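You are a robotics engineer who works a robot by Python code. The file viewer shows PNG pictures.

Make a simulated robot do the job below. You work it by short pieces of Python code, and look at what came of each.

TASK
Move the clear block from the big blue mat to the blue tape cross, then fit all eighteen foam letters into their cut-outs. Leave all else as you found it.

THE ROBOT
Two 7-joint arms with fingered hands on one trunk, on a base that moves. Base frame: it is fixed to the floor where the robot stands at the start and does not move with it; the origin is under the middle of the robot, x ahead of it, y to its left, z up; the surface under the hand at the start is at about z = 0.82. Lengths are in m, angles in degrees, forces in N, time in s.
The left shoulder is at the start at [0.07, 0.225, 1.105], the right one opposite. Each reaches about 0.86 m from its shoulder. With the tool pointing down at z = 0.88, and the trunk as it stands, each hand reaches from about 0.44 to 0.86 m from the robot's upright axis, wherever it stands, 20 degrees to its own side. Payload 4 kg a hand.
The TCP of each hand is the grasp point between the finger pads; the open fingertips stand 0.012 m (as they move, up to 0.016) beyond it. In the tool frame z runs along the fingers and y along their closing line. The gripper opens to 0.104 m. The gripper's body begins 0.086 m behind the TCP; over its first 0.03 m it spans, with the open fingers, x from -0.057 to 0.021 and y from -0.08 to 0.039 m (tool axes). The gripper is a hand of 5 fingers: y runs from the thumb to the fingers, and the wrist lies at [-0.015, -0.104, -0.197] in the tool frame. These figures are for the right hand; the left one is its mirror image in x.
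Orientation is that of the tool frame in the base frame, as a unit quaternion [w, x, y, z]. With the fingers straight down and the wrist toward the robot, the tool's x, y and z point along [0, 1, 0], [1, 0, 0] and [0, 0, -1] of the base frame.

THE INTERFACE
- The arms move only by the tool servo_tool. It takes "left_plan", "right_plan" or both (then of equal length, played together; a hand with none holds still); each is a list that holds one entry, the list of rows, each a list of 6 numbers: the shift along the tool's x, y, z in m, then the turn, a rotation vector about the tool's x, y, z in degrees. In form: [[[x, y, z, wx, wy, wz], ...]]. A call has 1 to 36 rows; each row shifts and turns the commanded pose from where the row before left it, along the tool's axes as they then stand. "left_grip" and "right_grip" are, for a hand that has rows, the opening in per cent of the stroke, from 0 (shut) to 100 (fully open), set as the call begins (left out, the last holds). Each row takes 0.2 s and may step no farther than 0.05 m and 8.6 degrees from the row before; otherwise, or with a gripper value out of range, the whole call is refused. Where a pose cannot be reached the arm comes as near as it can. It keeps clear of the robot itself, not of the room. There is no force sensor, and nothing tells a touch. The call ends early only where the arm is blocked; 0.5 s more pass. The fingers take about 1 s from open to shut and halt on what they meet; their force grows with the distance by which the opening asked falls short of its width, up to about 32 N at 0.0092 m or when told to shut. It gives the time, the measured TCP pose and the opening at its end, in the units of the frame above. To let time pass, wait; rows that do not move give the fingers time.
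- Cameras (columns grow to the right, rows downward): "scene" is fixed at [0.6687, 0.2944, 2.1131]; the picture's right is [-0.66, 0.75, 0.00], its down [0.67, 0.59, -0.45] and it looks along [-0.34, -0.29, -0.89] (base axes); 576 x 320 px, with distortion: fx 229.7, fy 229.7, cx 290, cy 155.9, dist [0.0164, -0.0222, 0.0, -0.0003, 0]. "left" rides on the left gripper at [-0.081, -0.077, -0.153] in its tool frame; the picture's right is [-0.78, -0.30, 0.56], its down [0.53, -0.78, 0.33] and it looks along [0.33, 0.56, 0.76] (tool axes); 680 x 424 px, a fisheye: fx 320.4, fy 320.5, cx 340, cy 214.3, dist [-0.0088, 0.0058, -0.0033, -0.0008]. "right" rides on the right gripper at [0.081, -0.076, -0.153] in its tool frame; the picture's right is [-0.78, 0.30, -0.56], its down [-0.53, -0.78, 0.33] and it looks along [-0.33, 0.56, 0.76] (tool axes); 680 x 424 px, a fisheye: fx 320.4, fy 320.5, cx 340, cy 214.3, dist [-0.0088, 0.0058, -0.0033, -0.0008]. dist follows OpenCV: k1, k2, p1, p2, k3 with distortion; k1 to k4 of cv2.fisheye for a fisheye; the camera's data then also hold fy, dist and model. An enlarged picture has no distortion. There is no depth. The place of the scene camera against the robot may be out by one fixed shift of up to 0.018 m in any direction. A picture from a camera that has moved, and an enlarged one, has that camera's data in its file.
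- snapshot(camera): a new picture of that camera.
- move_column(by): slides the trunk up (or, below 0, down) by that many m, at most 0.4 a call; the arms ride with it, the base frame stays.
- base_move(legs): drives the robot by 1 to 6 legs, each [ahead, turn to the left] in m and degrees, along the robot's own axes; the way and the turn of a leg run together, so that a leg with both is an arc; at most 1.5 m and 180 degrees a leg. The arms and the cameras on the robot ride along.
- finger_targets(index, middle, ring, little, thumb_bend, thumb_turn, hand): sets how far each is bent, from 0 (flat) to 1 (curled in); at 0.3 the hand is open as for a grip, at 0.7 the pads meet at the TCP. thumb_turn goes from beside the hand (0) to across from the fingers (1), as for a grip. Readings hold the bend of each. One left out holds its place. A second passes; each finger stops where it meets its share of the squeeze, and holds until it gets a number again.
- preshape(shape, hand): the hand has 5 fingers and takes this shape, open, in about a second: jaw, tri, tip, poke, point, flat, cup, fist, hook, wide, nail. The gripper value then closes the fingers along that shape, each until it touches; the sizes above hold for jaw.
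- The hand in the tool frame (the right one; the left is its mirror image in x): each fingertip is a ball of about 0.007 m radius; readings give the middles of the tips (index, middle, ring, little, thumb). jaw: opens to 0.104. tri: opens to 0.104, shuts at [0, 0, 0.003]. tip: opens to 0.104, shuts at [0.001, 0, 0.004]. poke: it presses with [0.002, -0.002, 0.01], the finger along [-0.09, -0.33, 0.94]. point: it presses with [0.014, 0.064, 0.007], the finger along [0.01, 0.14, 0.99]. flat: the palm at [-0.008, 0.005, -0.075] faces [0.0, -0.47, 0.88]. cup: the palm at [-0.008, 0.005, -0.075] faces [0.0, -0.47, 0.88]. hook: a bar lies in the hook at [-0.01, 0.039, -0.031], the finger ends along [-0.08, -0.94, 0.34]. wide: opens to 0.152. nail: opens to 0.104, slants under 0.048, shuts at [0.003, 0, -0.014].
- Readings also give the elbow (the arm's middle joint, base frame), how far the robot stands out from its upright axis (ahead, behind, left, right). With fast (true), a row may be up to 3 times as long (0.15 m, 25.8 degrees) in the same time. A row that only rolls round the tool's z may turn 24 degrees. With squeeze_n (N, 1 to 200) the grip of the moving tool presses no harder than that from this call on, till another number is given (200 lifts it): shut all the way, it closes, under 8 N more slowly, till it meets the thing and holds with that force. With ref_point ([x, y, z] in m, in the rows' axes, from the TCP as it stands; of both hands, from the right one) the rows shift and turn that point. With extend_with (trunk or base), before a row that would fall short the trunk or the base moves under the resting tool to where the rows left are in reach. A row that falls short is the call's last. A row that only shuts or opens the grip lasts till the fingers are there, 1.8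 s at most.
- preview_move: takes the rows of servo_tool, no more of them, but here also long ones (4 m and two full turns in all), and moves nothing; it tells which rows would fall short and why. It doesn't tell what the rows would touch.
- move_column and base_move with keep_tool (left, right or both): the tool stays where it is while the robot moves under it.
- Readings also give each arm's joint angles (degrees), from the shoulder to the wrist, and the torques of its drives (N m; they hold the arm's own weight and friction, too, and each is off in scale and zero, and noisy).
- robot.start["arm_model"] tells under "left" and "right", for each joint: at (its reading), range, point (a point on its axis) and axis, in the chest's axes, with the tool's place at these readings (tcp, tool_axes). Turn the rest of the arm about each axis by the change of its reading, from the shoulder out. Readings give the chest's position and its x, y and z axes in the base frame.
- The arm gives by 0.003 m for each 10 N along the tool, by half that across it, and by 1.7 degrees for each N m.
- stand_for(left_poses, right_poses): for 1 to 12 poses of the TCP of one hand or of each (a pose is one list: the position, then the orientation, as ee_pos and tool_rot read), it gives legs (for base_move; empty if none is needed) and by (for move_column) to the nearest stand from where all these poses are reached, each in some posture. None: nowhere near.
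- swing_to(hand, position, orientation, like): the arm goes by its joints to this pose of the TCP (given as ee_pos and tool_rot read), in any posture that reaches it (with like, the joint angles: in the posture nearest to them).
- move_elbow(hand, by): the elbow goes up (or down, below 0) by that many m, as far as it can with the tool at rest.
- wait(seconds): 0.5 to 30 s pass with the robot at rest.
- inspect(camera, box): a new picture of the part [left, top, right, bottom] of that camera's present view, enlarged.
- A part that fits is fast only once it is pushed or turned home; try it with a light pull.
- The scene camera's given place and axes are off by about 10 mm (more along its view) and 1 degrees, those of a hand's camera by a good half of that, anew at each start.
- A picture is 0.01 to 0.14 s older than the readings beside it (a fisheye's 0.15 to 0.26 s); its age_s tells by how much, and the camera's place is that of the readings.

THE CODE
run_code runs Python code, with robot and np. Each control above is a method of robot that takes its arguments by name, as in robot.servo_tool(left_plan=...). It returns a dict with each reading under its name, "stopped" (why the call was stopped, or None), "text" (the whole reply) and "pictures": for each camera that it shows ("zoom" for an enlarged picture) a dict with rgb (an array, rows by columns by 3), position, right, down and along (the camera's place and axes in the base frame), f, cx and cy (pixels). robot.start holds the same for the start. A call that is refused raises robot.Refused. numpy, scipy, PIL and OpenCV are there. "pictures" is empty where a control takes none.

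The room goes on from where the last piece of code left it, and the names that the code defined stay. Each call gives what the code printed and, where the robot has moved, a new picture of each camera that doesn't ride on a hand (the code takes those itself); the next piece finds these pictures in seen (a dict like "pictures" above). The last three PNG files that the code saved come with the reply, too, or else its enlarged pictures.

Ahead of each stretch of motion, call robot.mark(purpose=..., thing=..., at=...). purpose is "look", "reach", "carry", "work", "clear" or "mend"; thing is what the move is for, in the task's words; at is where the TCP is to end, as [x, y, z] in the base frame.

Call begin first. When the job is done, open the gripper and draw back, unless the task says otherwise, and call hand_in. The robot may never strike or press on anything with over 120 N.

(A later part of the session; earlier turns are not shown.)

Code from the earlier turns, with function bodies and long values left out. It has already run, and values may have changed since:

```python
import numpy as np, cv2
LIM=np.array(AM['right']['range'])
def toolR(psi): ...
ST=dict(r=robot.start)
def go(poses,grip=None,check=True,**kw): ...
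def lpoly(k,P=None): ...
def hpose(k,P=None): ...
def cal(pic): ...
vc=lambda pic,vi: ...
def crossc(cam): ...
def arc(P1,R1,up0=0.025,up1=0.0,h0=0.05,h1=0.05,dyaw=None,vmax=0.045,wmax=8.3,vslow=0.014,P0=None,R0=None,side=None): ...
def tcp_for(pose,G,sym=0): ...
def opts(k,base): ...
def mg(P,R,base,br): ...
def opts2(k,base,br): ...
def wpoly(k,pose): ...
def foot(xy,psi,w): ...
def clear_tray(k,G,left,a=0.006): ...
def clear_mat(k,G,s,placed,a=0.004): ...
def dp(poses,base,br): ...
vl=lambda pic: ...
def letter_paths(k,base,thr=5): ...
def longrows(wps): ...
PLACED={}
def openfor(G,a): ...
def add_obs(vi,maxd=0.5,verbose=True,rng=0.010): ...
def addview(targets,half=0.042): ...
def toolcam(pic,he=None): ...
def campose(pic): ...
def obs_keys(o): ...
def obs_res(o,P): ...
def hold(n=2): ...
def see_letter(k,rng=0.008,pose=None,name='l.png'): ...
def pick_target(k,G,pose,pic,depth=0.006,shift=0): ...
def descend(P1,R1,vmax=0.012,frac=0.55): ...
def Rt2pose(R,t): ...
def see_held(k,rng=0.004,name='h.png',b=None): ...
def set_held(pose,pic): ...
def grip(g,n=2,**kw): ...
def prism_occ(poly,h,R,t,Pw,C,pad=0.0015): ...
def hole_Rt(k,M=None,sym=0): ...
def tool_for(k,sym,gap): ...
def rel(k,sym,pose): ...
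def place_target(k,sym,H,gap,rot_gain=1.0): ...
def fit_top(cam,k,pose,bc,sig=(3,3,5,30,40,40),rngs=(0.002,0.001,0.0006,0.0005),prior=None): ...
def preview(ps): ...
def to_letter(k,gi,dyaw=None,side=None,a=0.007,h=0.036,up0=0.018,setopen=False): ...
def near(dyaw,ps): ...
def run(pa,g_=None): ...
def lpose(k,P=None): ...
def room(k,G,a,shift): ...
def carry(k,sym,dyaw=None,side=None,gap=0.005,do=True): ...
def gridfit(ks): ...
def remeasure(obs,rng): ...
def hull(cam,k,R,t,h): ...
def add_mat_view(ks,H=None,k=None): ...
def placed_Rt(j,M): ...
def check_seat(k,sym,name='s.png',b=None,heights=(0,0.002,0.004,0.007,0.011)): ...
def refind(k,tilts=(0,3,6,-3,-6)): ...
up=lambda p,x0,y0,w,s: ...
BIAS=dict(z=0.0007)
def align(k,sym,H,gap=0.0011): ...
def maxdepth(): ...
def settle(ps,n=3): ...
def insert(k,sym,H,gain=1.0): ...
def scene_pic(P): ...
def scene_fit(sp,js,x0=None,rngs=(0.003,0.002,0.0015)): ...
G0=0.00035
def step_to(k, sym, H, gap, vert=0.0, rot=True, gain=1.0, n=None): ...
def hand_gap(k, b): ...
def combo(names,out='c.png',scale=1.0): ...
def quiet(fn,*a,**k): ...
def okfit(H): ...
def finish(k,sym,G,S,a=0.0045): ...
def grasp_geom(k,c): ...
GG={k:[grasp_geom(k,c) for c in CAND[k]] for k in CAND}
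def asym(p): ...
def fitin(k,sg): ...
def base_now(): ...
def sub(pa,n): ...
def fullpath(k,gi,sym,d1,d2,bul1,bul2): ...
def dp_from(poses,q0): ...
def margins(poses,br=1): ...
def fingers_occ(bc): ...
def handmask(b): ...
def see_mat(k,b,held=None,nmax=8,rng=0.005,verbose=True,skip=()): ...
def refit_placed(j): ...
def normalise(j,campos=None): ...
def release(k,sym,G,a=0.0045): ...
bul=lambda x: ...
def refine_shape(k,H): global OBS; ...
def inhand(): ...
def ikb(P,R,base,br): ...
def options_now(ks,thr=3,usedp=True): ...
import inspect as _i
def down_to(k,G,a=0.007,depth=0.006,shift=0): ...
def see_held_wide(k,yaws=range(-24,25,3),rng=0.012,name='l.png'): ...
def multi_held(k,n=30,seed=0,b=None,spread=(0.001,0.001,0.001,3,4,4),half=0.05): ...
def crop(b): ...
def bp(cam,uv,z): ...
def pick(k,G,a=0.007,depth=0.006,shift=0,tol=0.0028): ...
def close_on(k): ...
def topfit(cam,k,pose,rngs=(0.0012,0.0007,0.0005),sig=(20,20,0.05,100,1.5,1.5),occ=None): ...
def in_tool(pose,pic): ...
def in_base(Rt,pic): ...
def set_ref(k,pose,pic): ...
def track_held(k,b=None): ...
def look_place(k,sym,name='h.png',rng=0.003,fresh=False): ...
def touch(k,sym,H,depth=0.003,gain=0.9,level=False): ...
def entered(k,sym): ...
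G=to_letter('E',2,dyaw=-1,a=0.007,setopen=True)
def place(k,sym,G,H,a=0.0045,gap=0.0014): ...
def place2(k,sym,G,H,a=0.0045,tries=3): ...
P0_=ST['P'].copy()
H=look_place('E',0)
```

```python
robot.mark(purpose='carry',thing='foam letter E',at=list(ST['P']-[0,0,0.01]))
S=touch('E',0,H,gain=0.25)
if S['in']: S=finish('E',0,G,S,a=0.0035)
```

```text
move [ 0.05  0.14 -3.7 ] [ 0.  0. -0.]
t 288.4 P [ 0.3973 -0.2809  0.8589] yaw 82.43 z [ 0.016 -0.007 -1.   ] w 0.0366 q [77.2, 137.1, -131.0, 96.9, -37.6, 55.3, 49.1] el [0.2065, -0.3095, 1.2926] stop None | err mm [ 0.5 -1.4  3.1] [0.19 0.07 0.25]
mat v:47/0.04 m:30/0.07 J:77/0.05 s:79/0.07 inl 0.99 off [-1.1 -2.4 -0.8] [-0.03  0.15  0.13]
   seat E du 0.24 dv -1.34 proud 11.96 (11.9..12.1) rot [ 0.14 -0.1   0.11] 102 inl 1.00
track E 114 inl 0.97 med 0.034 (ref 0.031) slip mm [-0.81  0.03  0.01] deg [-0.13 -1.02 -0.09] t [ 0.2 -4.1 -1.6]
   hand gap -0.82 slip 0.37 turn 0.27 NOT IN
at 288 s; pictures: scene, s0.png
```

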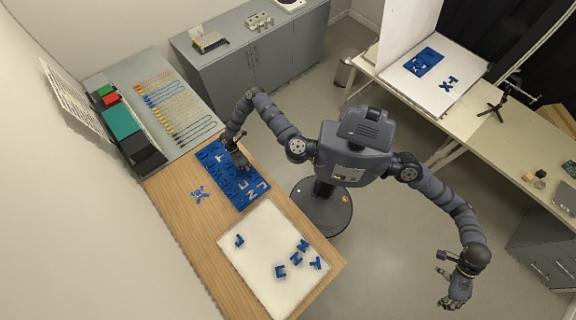

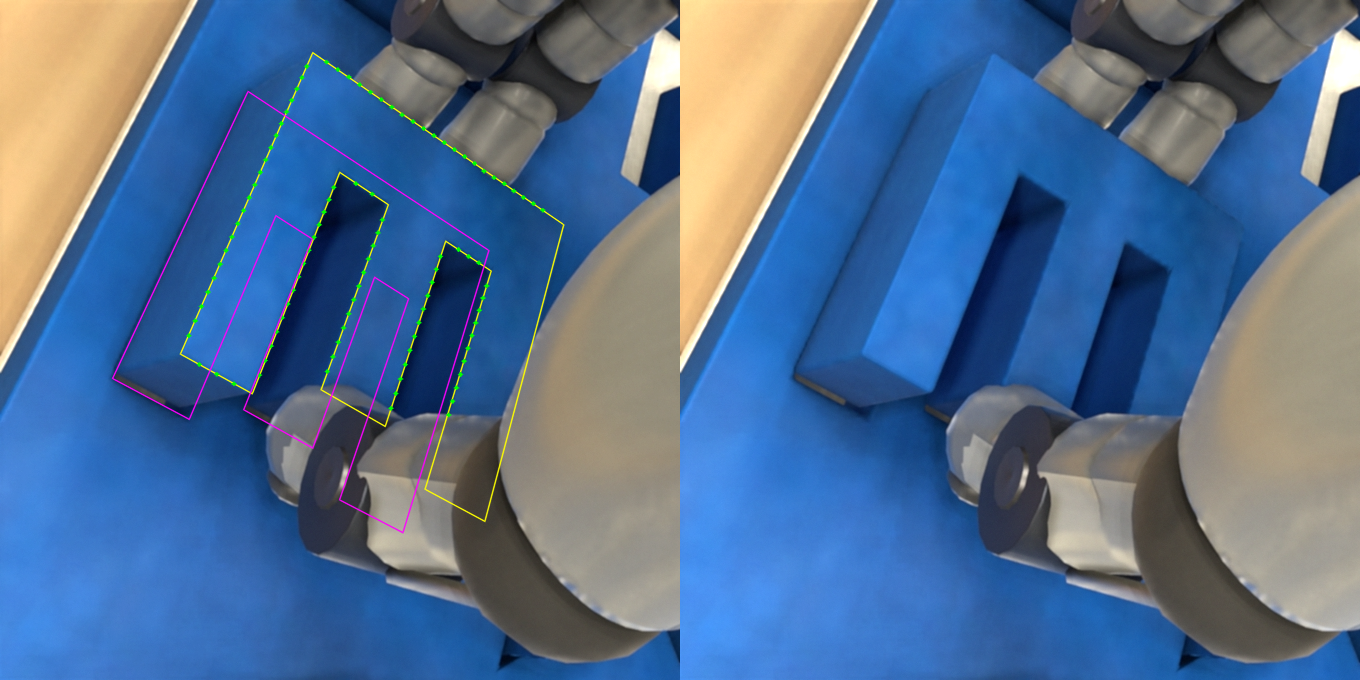

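```python
P0_=ST['P'].copy(); Rh_,_=hole_Rt('E'); dd=-(Rh_@np.array([S['c'][0]*0.7,S['c'][1]*1.05,0])); print(dd)
robot.mark(purpose='mend',thing='foam letter E',at=list(P0_+[0,0,0.0017]+dd))
go(settle([(P0_+[0,0,0.0017],ST['R']),(P0_+[0,0,0.0017]+dd*0.5,ST['R']),(P0_+[0,0,0.0017]+dd,ST['R'])]))
H=look_place('E',0)
```

```text
[ 1.42058960e-03 -2.23529880e-05 -3.82566316e-06]
t 289.7 P [ 0.3977 -0.28    0.8593] yaw 82.43 z [ 0.013 -0.009 -1.   ] w 0.0366 q [77.0, 137.0, -130.8, 96.9, -37.5, 55.3, 49.2] el [0.2071, -0.3103, 1.2935] stop None | err mm [-0.5 -0.5  1.8] [0.08 0.19 0.25]
track E 113 inl 0.96 med 0.027 (ref 0.031) slip mm [-0.42 -0.19  0.  ] deg [-0.08 -0.63  0.06] t [ 0.6 -4.3 -1.6]
mat E:15/0.02 v:47/0.03 m:35/0.07 J:78/0.05 s:79/0.06 inl 0.98 off [-1.5 -3.9 -0.1] [-0.11  0.06  0.09]
   bottom vs cut-out: du 0.37 dv 0.46 gap 0.14 (-0.1..0.4) rot [ 0.53 -0.05 -0.06] free 0.11
at 290 s; pictures: scene, h.png
```

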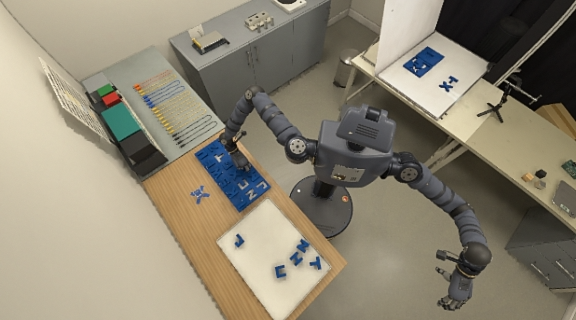

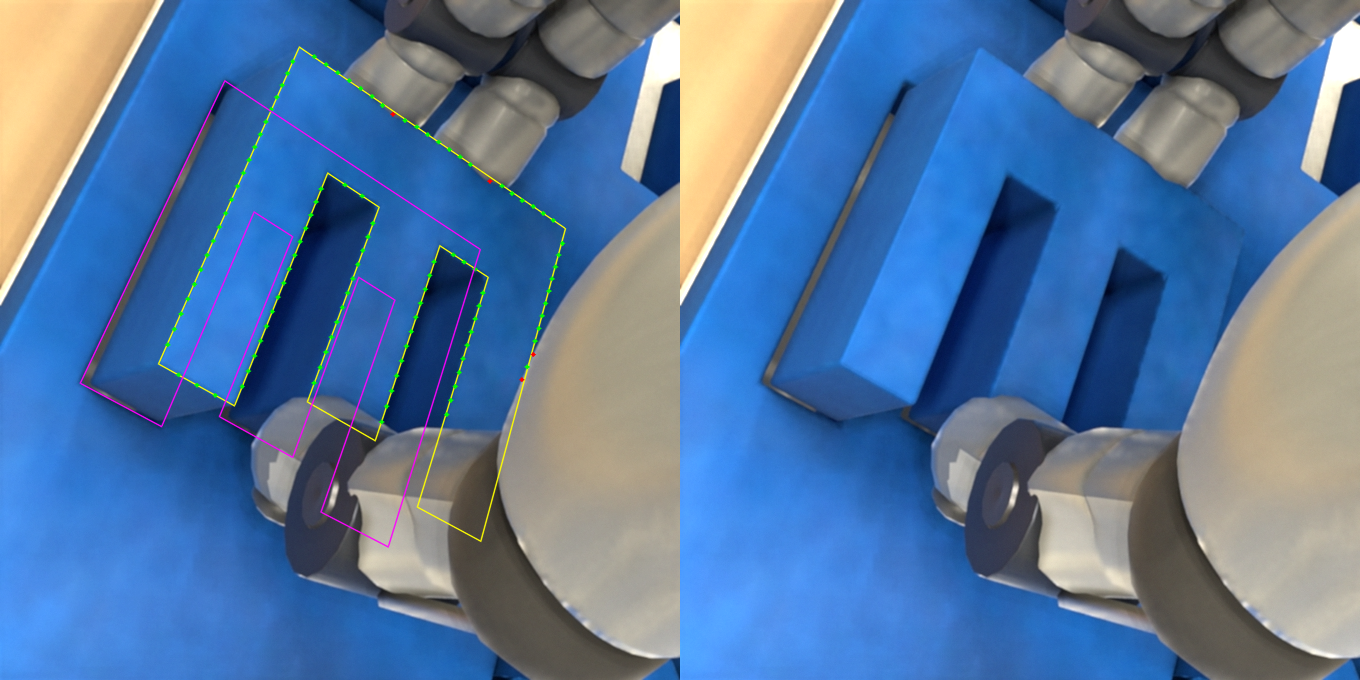

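```python
robot.mark(purpose='carry',thing='foam letter E',at=list(ST['P']-[0,0,0.01]))
S=touch('E',0,H,depth=0.0024,gain=0.5)
if S['in']: S=finish('E',0,G,S,a=0.0035)
```

```text
move [-0.21  0.21 -2.19] [0. 0. 0.]
t 291.2 P [ 0.3979 -0.2797  0.8551] yaw 82.43 z [ 0.015 -0.009 -1.   ] w 0.0366 q [77.6, 136.7, -131.5, 96.5, -37.5, 55.0, 49.0] el [0.2114, -0.3117, 1.2912] stop None | err mm [-0.1 -0.4 -0.2] [0.07 0.08 0.25]
mat v:47/0.03 m:34/0.07 J:72/0.06 s:76/0.06 inl 0.98 off [-0.9 -3.5 -0.1] [-0.17  0.07  0.09]
   seat E du 0.32 dv 0.19 proud 8.48 (8.1..8.8) rot [ 0.33 -0.48  0.37] 102 inl 0.97
track E 115 inl 0.94 med 0.035 (ref 0.031) slip mm [-0.52 -0.11  0.  ] deg [-0.1  -0.85 -0.41] t [ 0.5 -4.3 -1.6]
   hand gap -3.88 slip 0.12 turn 0.52 in
t 291.9 P [ 0.398  -0.2804  0.8507] yaw 82.43 z [ 0.013 -0.009 -1.   ] w 0.0366 q [78.1, 136.3, -132.2, 96.0, -37.5, 54.8, 48.7] el [0.212, -0.3105, 1.2888] stop None | err mm [ 0.  -1.1 -0.8] [0.08 0.19 0.25]
t 293.7 P [ 0.3981 -0.2803  0.8509] yaw 82.43 z [ 0.013 -0.009 -1.   ] w 0.0508 q [78.1, 136.4, -132.2, 96.1, -37.5, 54.8, 48.7] el [0.2103, -0.3126, 1.2902] stop None | err mm [ 0.1 -1.  -0.6] [0.08 0.19 0.25]
tips [[0.0094, 0.0317, 0.0033], [-0.008, 0.0335, 0.0041], [-0.0003, -0.0333, 0.003]]
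mat v:47/0.03 m:32/0.07 J:68/0.06 s:71/0.07 inl 0.95 off [-1.8 -2.7 -0.9] [-0.12  0.09  0.18]
   seat E du -0.17 dv 0.15 proud 0.25 (0.1..0.3) rot [ 0.07 -0.16  0.28] 112 inl 0.97
   SEATED
at 294 s; pictures: scene, s0.png, s.png
```

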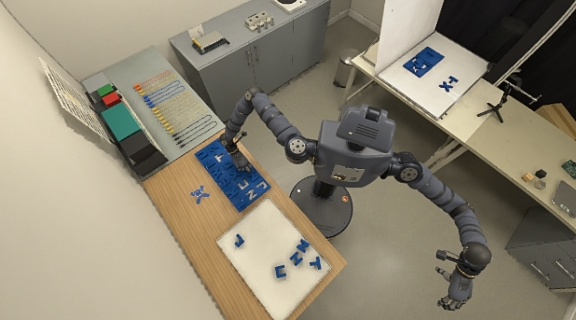

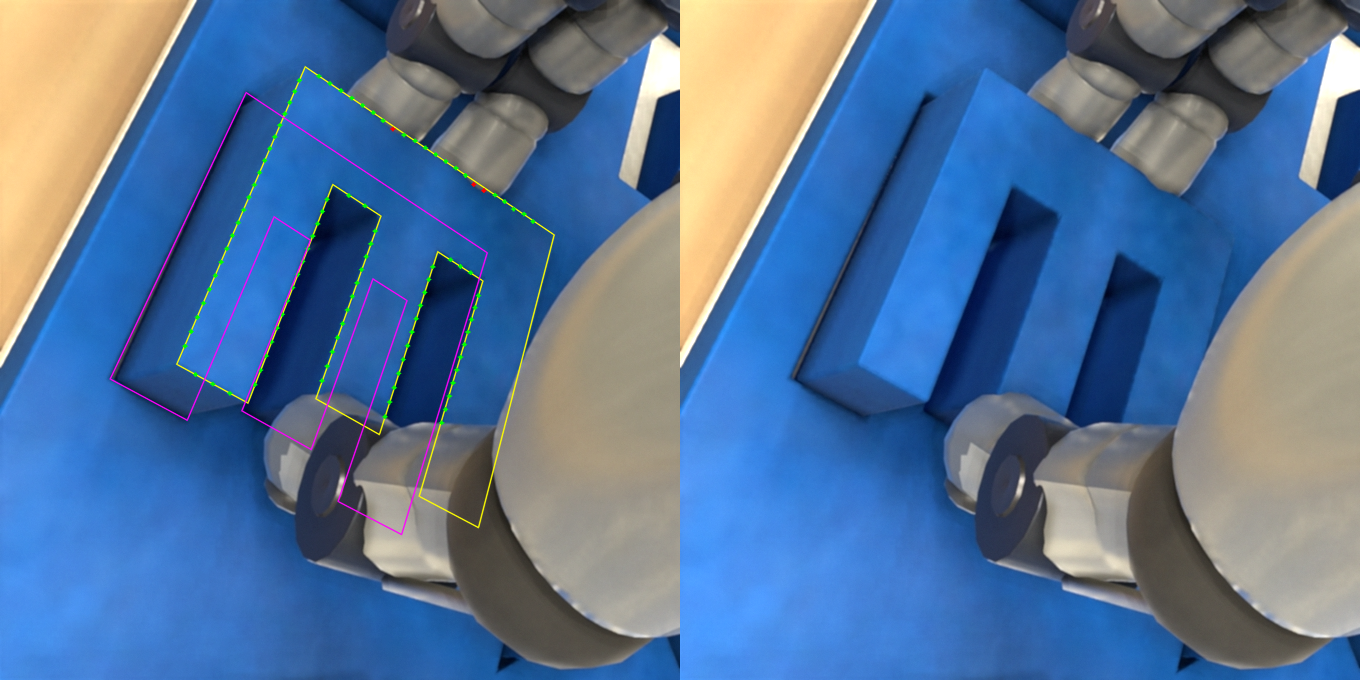

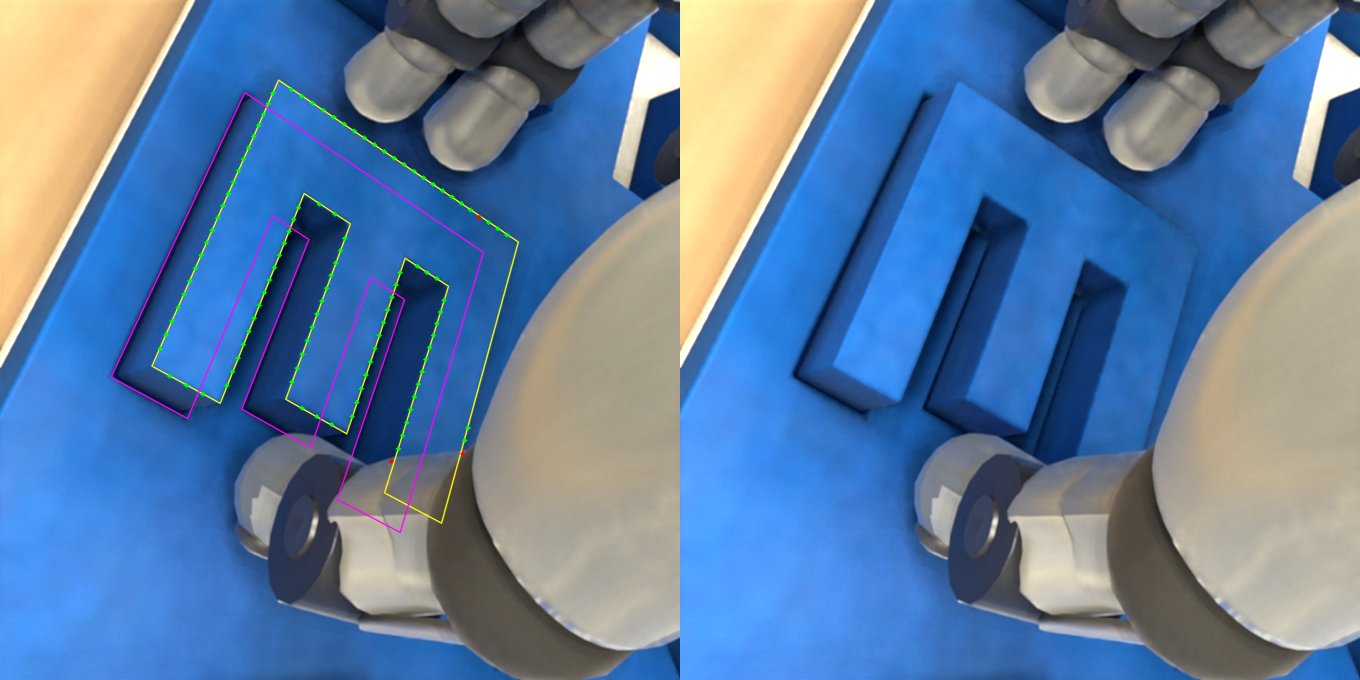

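```python
o=options_now('HCTJ')
for k in 'HCTJN':
    print(k,np.round(lpoly(k)*1000,1).tolist())
    for gi,g in enumerate(GG[k]): print('   ',gi,g['cand'],'w %.1f'%(g['w']*1000),'pick yaw',round(np.degrees(tcp_for(lpose(k),g)[1])),'place',round(np.degrees(tcp_for(hpose(k),g,0)[1])),room(k,g,0.006,0)[:3],[(j,round(c*1000,1)) for c,j in clear_mat(k,g,0,PLACED)[:2]])
```

```text
H 0 g 0 sym 0 d1 180 d2 0 bul 0 ends 22 16 path 1 mat room 8.7
H 0 g 0 sym 180 d1 180 d2 -180 bul 0 ends 22 24 path 14 mat room 6.4
H 1 g 180 sym 0 d1 0 d2 0 bul 0 ends 23 24 path -99 mat room 6.6
H 1 g 180 sym 180 d1 0 d2 180 bul 0.06 ends 23 16 path 13 mat room 8.5
C 0 g 90 sym 0 d1 151 d2 119 bul 0.06 ends 20 17 path -1 mat room 2.1
C 1 g 270 sym 0 d1 -29 d2 119 bul 0 ends 25 41 path -8 mat room 2.5
C 2 g 180 sym 0 d1 -119 d2 119 bul 0 ends 28 36 path -99 mat room 35.3
T 0 g 90 sym 0 d1 57 d2 -147 bul 0 ends 56 35 path 9 mat room 1.6
T 0 g 90 sym 0 d1 57 d2 213 bul 0 ends 56 35 path -99 mat room 1.6
T 2 g 0 sym 0 d1 -33 d2 -147 bul 0.12 ends 8 27 path -99 mat room 23.2
T 3 g 180 sym 0 d1 147 d2 -147 bul 0 ends 25 21 path 16 mat room 24.7
J 0 g 180 sym 0 d1 -87 d2 87 bul 0 ends 8 21 path -99 mat room 4.2
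H [[-24.4, -25.2], [-10.3, -25.2], [-10.3, -6.3], [10.5, -6.3], [10.5, -25.3], [24.5, -25.2], [24.6, 25.2], [10.5, 25.2], [10.5, 6.2], [-10.2, 6.2], [-10.3, 25.2], [-24.4, 25.2]]
    0 (0, 0, 0) w 48.8 pick yaw -98 place -98 [(4.4, 'H'), (20.1, 'N'), (31.8, 'T')] [('V', np.float64(8.7)), ('Y', np.float64(9.5))]
    1 (180, 0, 0) w 48.8 pick yaw 82 place 82 [(4.5, 'H'), (26.5, 'T'), (27.3, 'N')] [('V', np.float64(6.6)), ('Y', np.float64(13.0))]
C [[23.7, -25.3], [23.7, -12.7], [-9.6, -12.7], [-9.6, 12.8], [23.7, 12.8], [23.6, 25.3], [-23.7, 25.3], [-23.7, -25.3]]
    0 (90, 0, 0) w 50.6 pick yaw 234 place -8 [(4.5, 'C'), (38.8, 'H'), (96.9, 'N')] [('K', np.float64(2.1)), ('M', np.float64(8.6))]
    1 (270, 0, 0) w 50.5 pick yaw 414 place 172 [(4.5, 'C'), (45.9, 'H'), (103.1, 'N')] [('K', np.float64(2.5)), ('M', np.float64(3.9))]
    2 (180, -10, 0) w 14.1 pick yaw 324 place 82 [(3.7, 'C'), (55.2, 'H'), (97.6, 'rim')] [('K', np.float64(35.3)), ('M', np.float64(35.4))]
T [[-29.5, 25.5], [-29.5, 10.9], [-8.0, 11.0], [-8.1, -25.8], [8.1, -25.9], [8.1, 10.9], [29.5, 11.0], [29.5, 25.5]]
    0 (90, 0, 0) w 51.3 pick yaw 139 place -8 [(4.5, 'T'), (5.2, 'rim'), (20.1, 'H')] [('F', np.float64(1.6)), ('U', np.float64(39.4))]
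    1 (270, 0, 0) w 51.2 pick yaw 319 place 172 [(4.5, 'T'), (8.4, 'rim'), (14.3, 'H')] [('F', np.float64(4.1)), ('V', np.float64(32.8))]
    2 (0, 0, -10) w 16.1 pick yaw 49 place -98 [(4.5, 'T'), (35.2, 'N'), (36.1, 'H')] [('G', np.float64(23.2)), ('Z', np.float64(26.2))]
    3 (180, 0, -10) w 16.1 pick yaw 229 place 82 [(4.5, 'T'), (29.5, 'H'), (31.0, 'N')] [('G', np.float64(24.7)), ('Z', np.float64(25.0))]
J [[21.9, -25.4], [22.4, 24.9], [8.3, 25.0], [7.7, -12.6], [-8.9, -12.5], [-8.8, 0.1], [-22.2, 0.2], [-22.3, -25.0]]
    0 (180, 0, -12.5) w 44.1 pick yaw 356 place 82 [(4.5, 'J'), (31.7, 'rim'), (204.3, 'C')] [('M', np.float64(4.2)), ('E', np.float64(88.4))]
    1 (0, 0, -9) w 44.2 pick yaw 176 place -98 [(4.6, 'J'), (30.2, 'rim'), (200.7, 'C')] [('M', np.float64(5.7)), ('E', np.float64(89.8))]
N [[-11.3, -24.9], [-11.2, 3.7], [11.0, -25.0], [24.4, -25.0], [24.6, 25.2], [11.3, 25.2], [11.2, -3.3], [-10.8, 25.3], [-24.2, 25.2], [-24.6, -25.0]]
    0 (0, 0, 0) w 48.7 pick yaw -171 place -98 [(-11.9, 'rim'), (-7.6, 'H'), (4.4, 'N')] [('M', np.float64(35.3)), ('L', np.float64(36.4))]
    1 (180, 0, 0) w 48.7 pick yaw 9 place 82 [(-11.4, 'rim'), (-8.7, 'H'), (4.5, 'N')] [('L', np.float64(35.8)), ('M', np.float64(42.3))]
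at 294 s; pictures: scene
```

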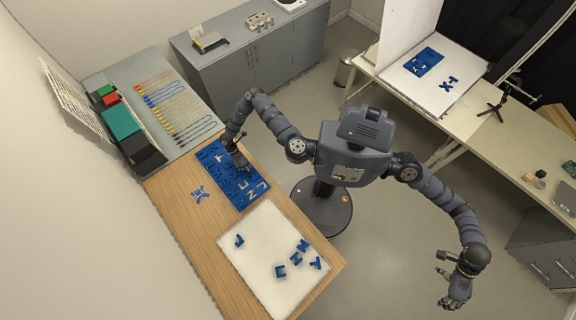

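```python
def dp_trace(poses,q0):
    base=base_now(); br=np.sign(q0[5]); prev=np.array([q0]); best=np.array([99.]); out=[]
    for P,R in poses:
        o=ikb(P,R,base,br)
        if o is None: out.append(None); break
        Q,m,_=o; ok=np.abs(Q[:,None]-prev[None]).max(-1)<32; best=np.minimum(m,np.where(ok,best[None],-99).max(1)); prev=Q; out.append(int(best.max()))
    return out, prev[best.argmax()].round(0)
q0=ST['r']['right_joint angles']
for b1 in (0,0.05,0.1,0.15):
    a,a2,b,b2_=fullpath('H',1,0,0,0,b1,b1)
    print(b1,dp_trace(a+a2,q0)); print('  ',dp_from(a+a2+b+b2_,q0), preview(sub(a,16)+a2+sub(b,18)+b2_)[:60])
print(LIM); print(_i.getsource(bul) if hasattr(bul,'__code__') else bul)
```

```text
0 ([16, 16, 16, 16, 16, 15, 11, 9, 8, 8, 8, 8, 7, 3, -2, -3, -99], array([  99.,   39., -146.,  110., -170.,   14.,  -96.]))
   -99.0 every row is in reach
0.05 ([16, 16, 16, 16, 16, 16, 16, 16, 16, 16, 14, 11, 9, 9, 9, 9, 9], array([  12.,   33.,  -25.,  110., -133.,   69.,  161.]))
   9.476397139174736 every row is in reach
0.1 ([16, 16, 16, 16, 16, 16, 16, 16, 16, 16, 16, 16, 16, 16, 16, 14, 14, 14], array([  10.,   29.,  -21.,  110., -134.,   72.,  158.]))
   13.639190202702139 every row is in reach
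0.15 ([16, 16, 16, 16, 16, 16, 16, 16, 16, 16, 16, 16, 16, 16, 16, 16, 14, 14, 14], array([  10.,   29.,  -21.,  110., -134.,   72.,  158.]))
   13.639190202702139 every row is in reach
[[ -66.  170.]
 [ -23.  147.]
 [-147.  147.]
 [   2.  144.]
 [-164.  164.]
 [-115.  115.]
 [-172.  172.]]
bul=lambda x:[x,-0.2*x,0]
at 294 s; pictures: scene
```

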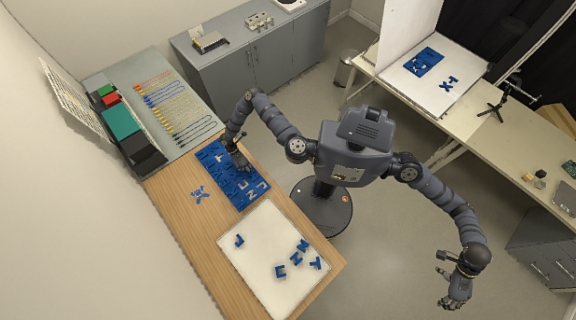

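```python
a,a2,b,b2_=fullpath('H',1,0,0,0,0.08,0.08)
print(preview(a+a2))
a,a2,b,b2_=fullpath('H',0,180,180,-180,0.0,0.0)
print(len(a),len(b),dp_trace(a+a2,q0),dp_trace(a+a2+b+b2_,q0))
for b1 in (0.06,0.12):
    a,a2,b,b2_=fullpath('H',0,0,180,0,0,b1); print(b1,dp_trace(a+a2+b+b2_,q0))
```

```text
every row is in reach
24 25 ([16, 16, 16, 16, 16, 16, 16, 16, 16, 16, 16, 16, 16, 16, 16, 16, 16, 16, 16, 16, 16, 16, 16, 16, 16], array([  89.,   11., -129.,   78.,  -74.,   88.,   11.])) ([16, 16, 16, 16, 16, 16, 16, 16, 16, 16, 16, 16, 16, 16, 16, 16, 16, 16, 16, 16, 16, 16, 16, 16, 16, 16, 16, 16, 16, 16, 16, 16, 16, 16, 16, 16, 16, 16, 16, 16, 16, 16, 16, 16, 16, 16, 16, 16, 14, 14, 13], array([ 101.,  132., -133.,   49.,  -47.,   88.,   36.]))
0.06 ([16, 16, 16, 16, 16, 16, 16, 16, 16, 16, 16, 16, 16, 16, 16, 16, 16, 16, 16, 16, 16, 16, 16, 16, 16, 16, 16, 16, 16, 16, 16, 16, 16, 15, 3, 3, 3, 3, 3, 3, 3, 3, 3, 3, 3, 3], array([  30.,  115., -126.,  107., -157.,   32.,    3.]))
0.12 ([16, 16, 16, 16, 16, 16, 16, 16, 16, 16, 16, 16, 16, 16, 16, 16, 16, 16, 16, 16, 16, 16, 16, 16, 16, 16, 16, 16, 16, 16, 16, 16, 16, 16, 16, 16, 16, 16, 16, 16, 16, 16, 16, 16, 16, 16, 13], array([  49.,  122., -133.,  107., -150.,   38.,  -17.]))
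at 294 s; pictures: scene
```

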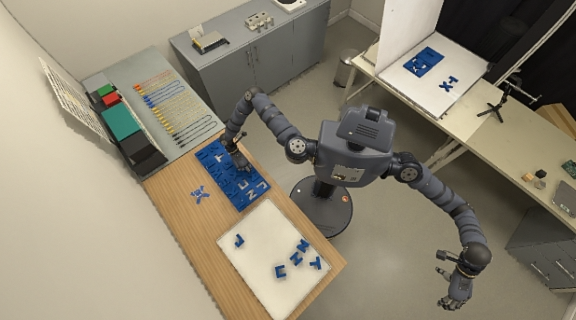

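```python
base=base_now()
def bestq(P,R,br,elmin=1.12):
    o=ikb(P,R,base,br)
    if o is None: return '   --'
    Q,m,el=o; ok=el[:,2]>elmin
    if not ok.any(): return 'low %d'%m.max()
    i=np.where(ok,m,-99).argmax(); return '%3d(%d) %s'%(m[i],m.max(),Q[i].round(0).astype(int).tolist())
for k in 'HCTJN':
    for gi,g in enumerate(GG[k]):
        xy,ps=tcp_for(lpose(k),g); print(k,gi,'pick %4d'%np.degrees(ps),'+',bestq([*xy,0.846],toolR(ps),1),' -',bestq([*xy,0.846],toolR(ps),-1))
        xy,ps=tcp_for(hpose(k),g,0); print('    place %4d'%np.degrees(ps),'+',bestq([*xy,0.851],toolR(ps),1),' -',bestq([*xy,0.851],toolR(ps),-1))
```

```text
H 0 pick  -97 +  22(22) [86, 13, -125, 78, -78, 91, 12]  -   4(4) [78, 17, -110, 78, 91, -100, -167]
    place  -97 +  13(16) [82, 59, 132, 107, 150, 37, 106]  -  29(29) [121, 70, 113, 107, -14, -29, -110]
H 1 pick   82 +  22(22) [84, 51, -123, 110, -134, 23, -145]  -  34(34) [58, 55, -90, 110, 55, -36, 13]
    place   82 +  24(24) [120, 96, 108, 49, 53, 91, -4]  -  13(13) [101, 132, -133, 49, 133, -88, -144]
C 0 pick  233 +  20(20) [82, 15, -124, 51, -65, 95, 9]  -   3(3) [70, 19, -93, 51, 88, -108, -169]
    place   -7 +  16(16) [111, 60, 130, 128, 137, 75, 11]  -  16(16) [37, 115, -123, 128, -42, -43, 152]
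C 1 pick  413 +  25(25) [48, 55, -74, 103, -139, 45, -144]  -  41(41) [55, 56, -82, 103, 41, -42, 40]
    place  172 +  41(41) [11, 104, -71, 103, -60, 62, 19]  -  30(30) [70, 13, 116, 103, -103, -81, 104]
C 2 pick  323 +  27(27) [82, 31, -117, 92, -125, 87, -39]  -  27(27) [82, 31, -117, 92, 55, -87, 141]
    place   82 +  36(36) [0, 111, -88, 104, 33, 41, 9]  -  19(19) [75, 124, -127, 104, 143, -43, -116]
T 0 pick  138 +  55(55) [63, 33, -88, 85, -77, 57, 113]  -  55(55) [63, 33, -88, 85, 103, -57, -67]
    place   -7 +  35(35) [113, 83, 111, 82, 112, 71, 41]  -  33(33) [113, 83, 111, 82, -68, -71, -139]
T 1 pick  318 +  22(22) [85, 2, -123, 88, -106, 92, -16]  -  11(11) [76, 7, -111, 88, 63, -102, 160]
    place  172 +  45(45) [-15, 98, -80, 61, -26, 65, -34]  -  21(25) [51, 52, 125, 61, -107, -84, 103]
T 2 pick   48 +   7(7) [83, 30, -123, 112, -156, 56, -83]  -  31(31) [75, 34, -113, 112, 24, -59, 88]
    place  -97 +  27(27) [34, 114, -118, 101, -137, 34, -20]  -  21(30) [49, 118, -125, 101, 45, -40, 150]
T 3 pick  228 +  24(24) [82, 4, -120, 59, -59, 91, 31]  -  23(23) [82, 4, -120, 59, 121, -91, -149]
    place   82 +  20(20) [-40, 83, -85, 36, 50, 93, 8]  -  17(17) [118, 127, -127, 36, 116, -97, -140]
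J 0 pick  355 +   8(8) [26, 80, -61, 112, -156, 57, -87]  -  31(31) [51, 81, -88, 112, 24, -55, 98]
    place   82 +  20(20) [123, 62, 124, 123, 78, 54, -35]  -  20(20) [123, 62, 124, 123, -102, -54, 145]
J 1 pick  175 +  25(25) [82, 55, -121, 58, -52, 87, 28]  -  22(22) [74, 57, -106, 58, 119, -91, -149]
    place  -97 +   1(1) [67, 88, -133, 143, -137, 92, 20]  -   1(1) [67, 88, -133, 143, 43, -92, -160]
N 0 pick -171 +  40(40) [75, 33, -106, 89, -65, 75, 70]  -  40(40) [75, 33, -106, 89, 115, -75, -110]
    place  -97 +  11(11) [-53, 75, 9, 132, -135, 102, -7]  -   9(9) [-56, 115, -10, 132, 59, -68, -162]
N 1 pick    8 +  14(14) [83, 26, -129, 125, -150, 88, -41]  -  19(19) [79, 29, -125, 125, 28, -90, 135]
    place   82 +  31(31) [-32, 116, -61, 113, 56, 41, -6]  -  21(21) [74, 120, -126, 113, 137, -34, -105]
at 294 s; pictures: none, as the robot has not moved
```

```python
G=GG['H'][1]; print(ST['open'],openfor(G,0.007))
# the fingers are close to the seated M, so rise first and open only once above the letters
xy,ps=tcp_for(lpose('H'),G); z=lpose('H')[2]-0.0023
print([ (j,round(c*1000,1)) for c,j in clear_mat('E',GG['E'][2],0,PLACED,a=0.0103)[:2]])
```

```text
48.84615384615385 59.7846153846138
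[('M', np.float64(-1.9)), ('V', np.float64(7.8))]
at 294 s; pictures: none, as the robot has not moved
```

```python
G=to_letter('H',1,dyaw=0,a=0.007,side=bul(0.02))
pose,pic,s,inl=see_letter('H')
print(ST['r']['text'][-330:])
```

```text
room on tray [('T', np.float64(26.0)), ('N', np.float64(27.3)), ('N', np.float64(27.6))]
19 rows
t 298.4 P [0.581  0.2779 0.8822] yaw 82.32 z [-0.    -0.006 -1.   ] w 0.0509 q [19.4, 39.8, -32.5, 114.0, -128.2, 68.6, 169.5] el [0.4735, -0.1151, 1.0159] stop None | err mm [-1.5  0.8  0.8] [-0.34  0.02  0.29]
letter H score 0.27 91 inl 1.00 vs model [ 0.6  1.2 -0.4  1.7  0.1 -0.9]
0.1151, 1.0159]
right joints allow a turn about the tool's z of: [20.0, -360.0]
trunk travel left (down, up): [-0.75, 0.19]
robot x, y, heading: [0.1047, 0.1618, 31.1]
stands out: [0.56, 0.27, 0.592, 0.508]
chest position: [0.1069, 0.1668, 1.2544]
chest axes: [[0.8574, 0.5147, 0.0], [-0.5147, 0.8574, 0.0001], [0.0001, 0.0, 1.0]]
at 298 s; pictures: scene, l.png
```

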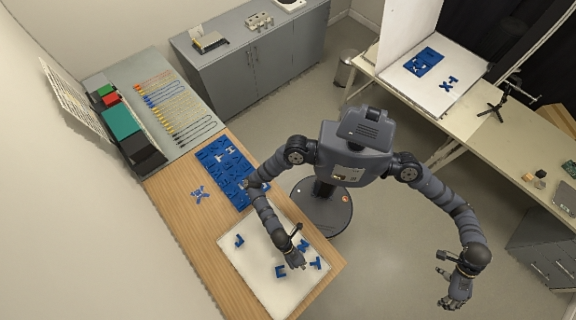

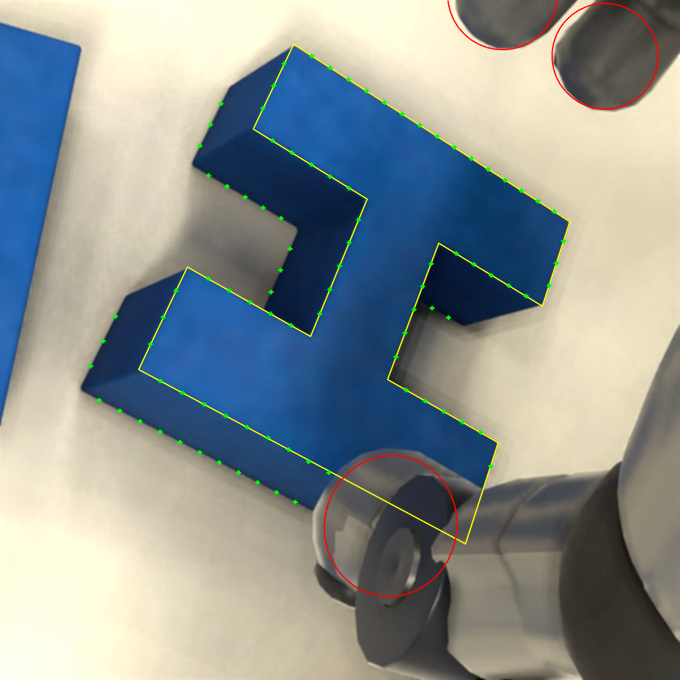

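```python
H=pick('H',G,a=0.007,depth=0.006)
if H and H['ok']:
    for b1 in (0.02,0.08):
        pa=carry('H',0,dyaw=0,gap=0.007,side=bul(b1),do=False); print(dp_from(pa,ST['r']['right_joint angles']))
```

```text
letter H score 0.27 91 inl 1.00 vs model [ 0.5  1.2 -0.4  1.7  0.2 -0.9]
move [  2.8   1.4 -36.6] dyaw -0.24
t 300.1 P [0.5836 0.2788 0.8459] yaw 81.74 z [-0.002 -0.004 -1.   ] w 0.0605 q [15.3, 36.1, -30.5, 109.3, -131.0, 66.0, 164.5] el [0.4534, -0.1061, 0.9991] stop None | err mm [-1.8  0.2  1.2] [-0.22  0.13 -0.04]
letter H score 0.29 96 inl 0.99 vs model [-0.3  0.1  0.1 -1.6 -0.8 -0.4]
move [-0.6  0.4 -0.4] dyaw 0.23
t 301.9 P [0.5837 0.2788 0.846 ] yaw 81.74 z [-0.002 -0.004 -1.   ] w 0.0441 q [15.3, 36.1, -30.5, 109.3, -131.0, 66.0, 164.5] el [0.4534, -0.1061, 0.9991] stop None | err mm [-1.7  0.2  1.3] [-0.22  0.13 -0.04]
tips [[0.0079, 0.0292, 0.0038], [-0.0087, 0.0291, 0.0038], [-0.0002, -0.0302, 0.003]]
held H score 0.27 83 inl 1.00 shift mm [ 0.07 -1.41  0.41] deg [-0.76  0.15 -0.96] t [ 0.4 -1.  -2.3]
n 404 med 0.032 inl 0.99 step 0.25
n 404 med 0.033 inl 0.99 step 0.01
   outline change 0.03 [48.98 50.5 ]
held H score 0.27 83 inl 1.00 shift mm [ 0.01  0.06 -0.1 ] deg [ 0.01  0.16 -0.98] t [ 0.4 -0.9 -2.2]
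   rise of the corners on closing -0.23..0.83 ok True
23 rows every row is in reach
5.687431523707545
23 rows every row is in reach
14.740751543815122
at 302 s; pictures: scene, l2.png, l.png
```

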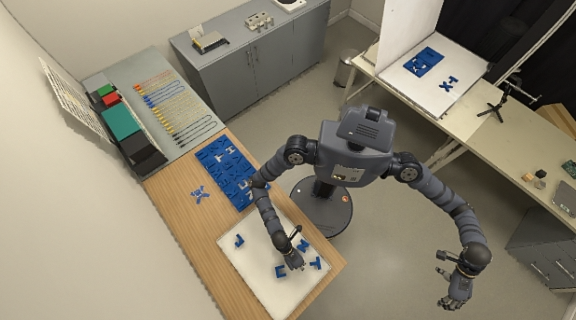

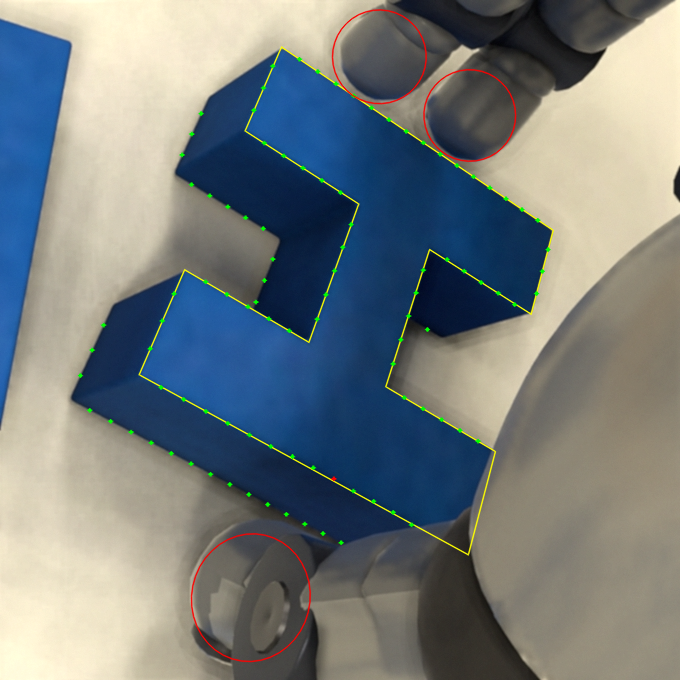

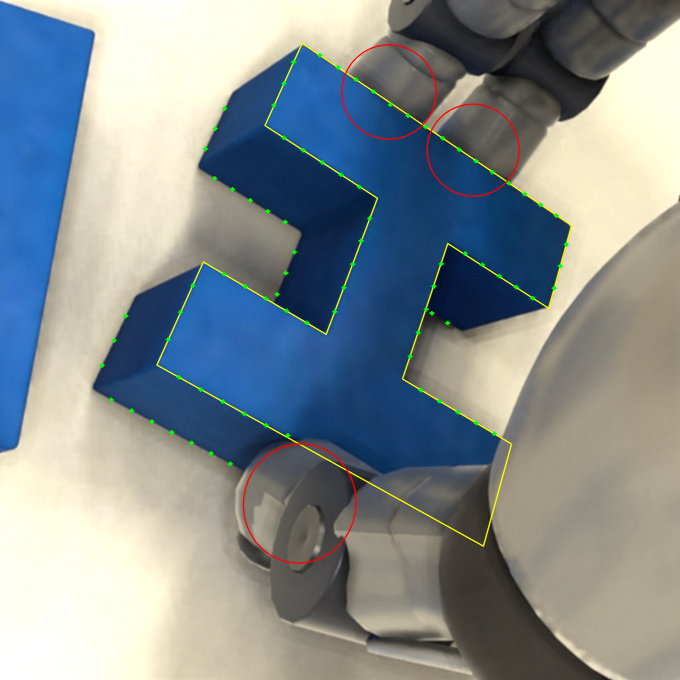

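```python
BIAS['z']=0.0002
H=carry('H',0,dyaw=0,gap=0.007,side=bul(0.07))
```

```text
23 rows every row is in reach
t 306.6 P [ 0.3763 -0.4395  0.8671] yaw 82.78 z [-0.025 -0.01  -1.   ] w 0.044 q [-61.7, 39.2, 72.8, 51.6, -83.6, 105.0, 45.3] el [0.2146, -0.2874, 1.134] stop None | err mm [ 0.2 -0.6  2.9] [-0.13  0.3   0.07]
[[0.0079, 0.0292, 0.0038], [-0.0087, 0.0291, 0.0038], [-0.0002, -0.0302, 0.003]]
held H score 0.24 82 inl 0.98 shift mm [ 0.48 -0.19 -0.44] deg [ 0.2  -0.06  0.4 ] t [-0.1 -1.  -1.8]
mat H:27/0.07 v:18/0.33 y:41/0.04 f:56/0.04 e:85/0.05 C:69/0.07 inl 0.97 off [-1.5 -4.2 -0.1] [-0.17 -0.05  0.05]
   bottom vs cut-out: du -1.89 dv 1.13 gap 8.14 (7.9..8.4) rot [-0.45  0.06  0.28] free -1.26
at 307 s; pictures: scene, h.png, r.png
```

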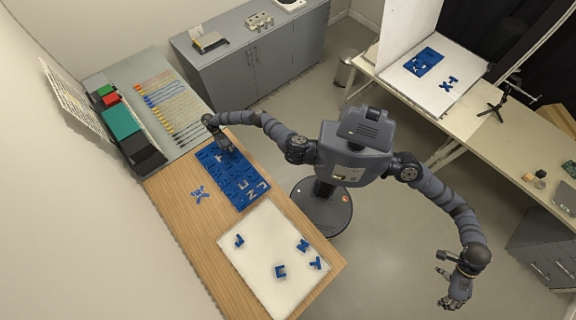

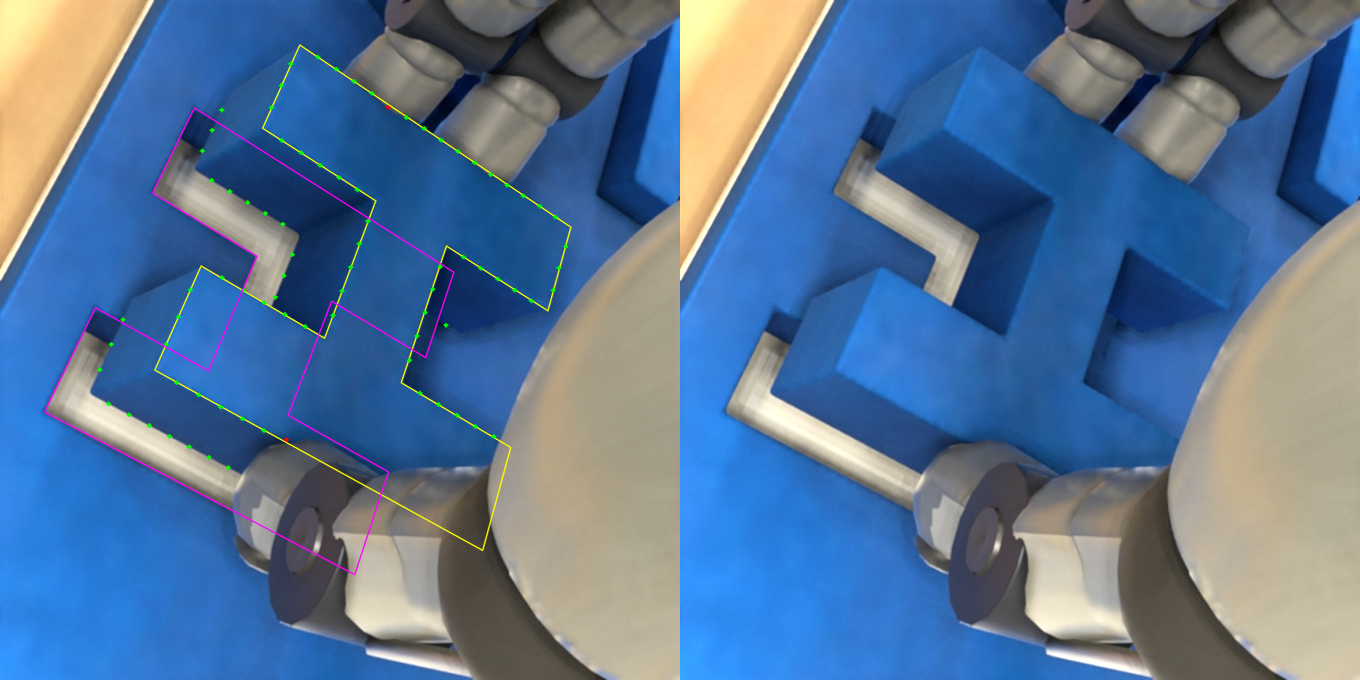

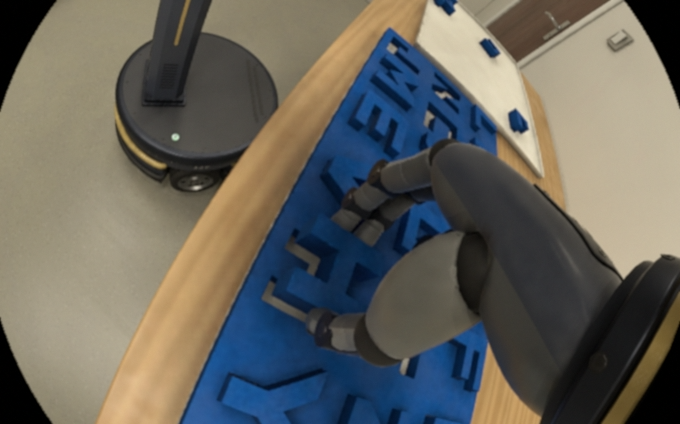

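```python
def place2(k,sym,G,H,a=0.0045,tries=3):
    for i in range(tries+1):
        if not okfit(H): print('poor fit'); return H,None
        r_=H['rel']; low=r_['zmin']<0.0014
        if (r_['free']>0.00025 and low) or (r_['free']>0.0001 and (i>0 or r_['zmin']<0.0005)): break
        if i==tries: print('not lined up'); return H,None
        tilt=np.abs(r_['rv'][:2]).max(); lev=tilt>1.3; spread=0 if lev else (r_['zmax']-r_['zmin'])/2
        step_to(k,sym,H,min(0.0003+spread,r_['c'][2]-G0+0.0002),vert=0.0,rot=lev,gain=0.9); H=look_place(k,sym)
    S=touch(k,sym,H,depth=0.0026,gain=0.6)
    if S['in']: S=finish(k,sym,G,S,a)
    return H,S
H,S=place('H',0,G,H,a=0.004,gap=0.0009)
```

```text
move [-1.36 -1.74 -6.89] [ 0.    0.   -0.28]
t 307.9 P [ 0.375  -0.4405  0.8596] yaw 82.78 z [-0.025 -0.01  -1.   ] w 0.0434 q [-61.0, 39.5, 71.8, 50.1, -84.0, 104.4, 44.2] el [0.2224, -0.2902, 1.1329] stop None | err mm [0.2 0.2 2.3] [-0.12  0.3   0.35]
track H 92 inl 0.97 med 0.057 (ref 0.035) slip mm [-0.68  0.46 -0.02] deg [ 1.03 -0.11 -1.31] t [-0.8 -0.6 -1.8]
mat H:23/0.14 v:16/0.26 y:41/0.05 f:47/0.03 e:86/0.05 C:77/0.06 inl 0.96 off [-0.9 -3.2 -0.8] [-0.04 -0.03  0.03]
   bottom vs cut-out: du -0.55 dv 0.62 gap 0.81 (0.2..1.4) rot [-0.31 -1.02  1.59] free -0.51
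   move [-0.6 -0.4  0.2] [ 0.    0.   -1.59]
t 309.0 P [ 0.3745 -0.4408  0.8592] yaw 81.06 z [-0.025 -0.01  -1.   ] w 0.0434 q [-61.0, 39.1, 72.2, 50.1, -83.6, 104.0, 45.5] el [0.2153, -0.2893, 1.1293] stop None | err mm [0.3 0.3 1.7] [-0.14  0.29  0.22]
track H 91 inl 0.99 med 0.040 (ref 0.035) slip mm [-0.05  0.24 -0.01] deg [ 1.1   0.57 -0.12] t [-0.2 -0.8 -1.8]
mat H:11/0.13 v:20/0.30 y:41/0.05 f:43/0.03 e:88/0.04 C:86/0.06 inl 0.98 off [-1.4 -3.  -0.7] [-0.1  -0.06  0.1 ]
   bottom vs cut-out: du -0.00 dv -0.63 gap 0.56 (-0.3..1.5) rot [-1.   -1.07 -1.46] free -0.42
   move [ 0.53 -0.08  0.2 ] [0.   0.   1.46]
t 310.1 P [ 0.3755 -0.4428  0.8593] yaw 82.56 z [-0.023 -0.013 -1.   ] w 0.0434 q [-60.9, 39.8, 71.7, 49.5, -83.8, 104.3, 44.1] el [0.2215, -0.2906, 1.1331] stop None | err mm [ 0.8 -1.7  1.6] [-0.25  0.19  0.25]
track H 91 inl 0.99 med 0.035 (ref 0.035) slip mm [-0.04  0.26 -0.01] deg [ 1.08  0.57 -0.07] t [-0.1 -0.8 -1.8]
mat H:12/0.05 v:18/0.21 y:41/0.04 f:45/0.04 e:88/0.05 C:80/0.06 inl 0.99 off [-0.2 -4.4 -0.3] [-0.16 -0.05 -0.04]
   bottom vs cut-out: du 0.64 dv 0.50 gap 0.12 (-0.7..1.0) rot [-0.94 -1.02  0.07] free 0.15
   move [-0.24  0.41 -2.38] [ 0. -0. -0.]
t 311.6 P [ 0.375  -0.4407  0.8574] yaw 82.44 z [-0.023 -0.009 -1.   ] w 0.0434 q [-60.9, 39.7, 71.6, 49.6, -83.8, 104.2, 44.1] el [0.22, -0.2872, 1.1307] stop None | err mm [0.5 0.  2.1] [-0.02  0.17  0.13]
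mat v:17/0.32 y:41/0.07 f:45/0.04 e:87/0.08 C:80/0.05 m:84/0.16 inl 0.98 off [-1.3 -3.7 -0.4] [-0.05  0.03  0.03]
   seat H du 0.06 dv -0.07 proud 12.00 (10.7..13.4) rot [-2.2  -0.89  0.05] 82 inl 0.98
track H 92 inl 0.98 med 0.050 (ref 0.035) slip mm [-0.22  0.27 -0.02] deg [ 0.59  1.7  -0.1 ] t [-0.3 -0.8 -1.8]
   hand gap -0.71 slip 0.18 turn 1.23 NOT IN
at 312 s; pictures: scene, h.png, s0.png
```

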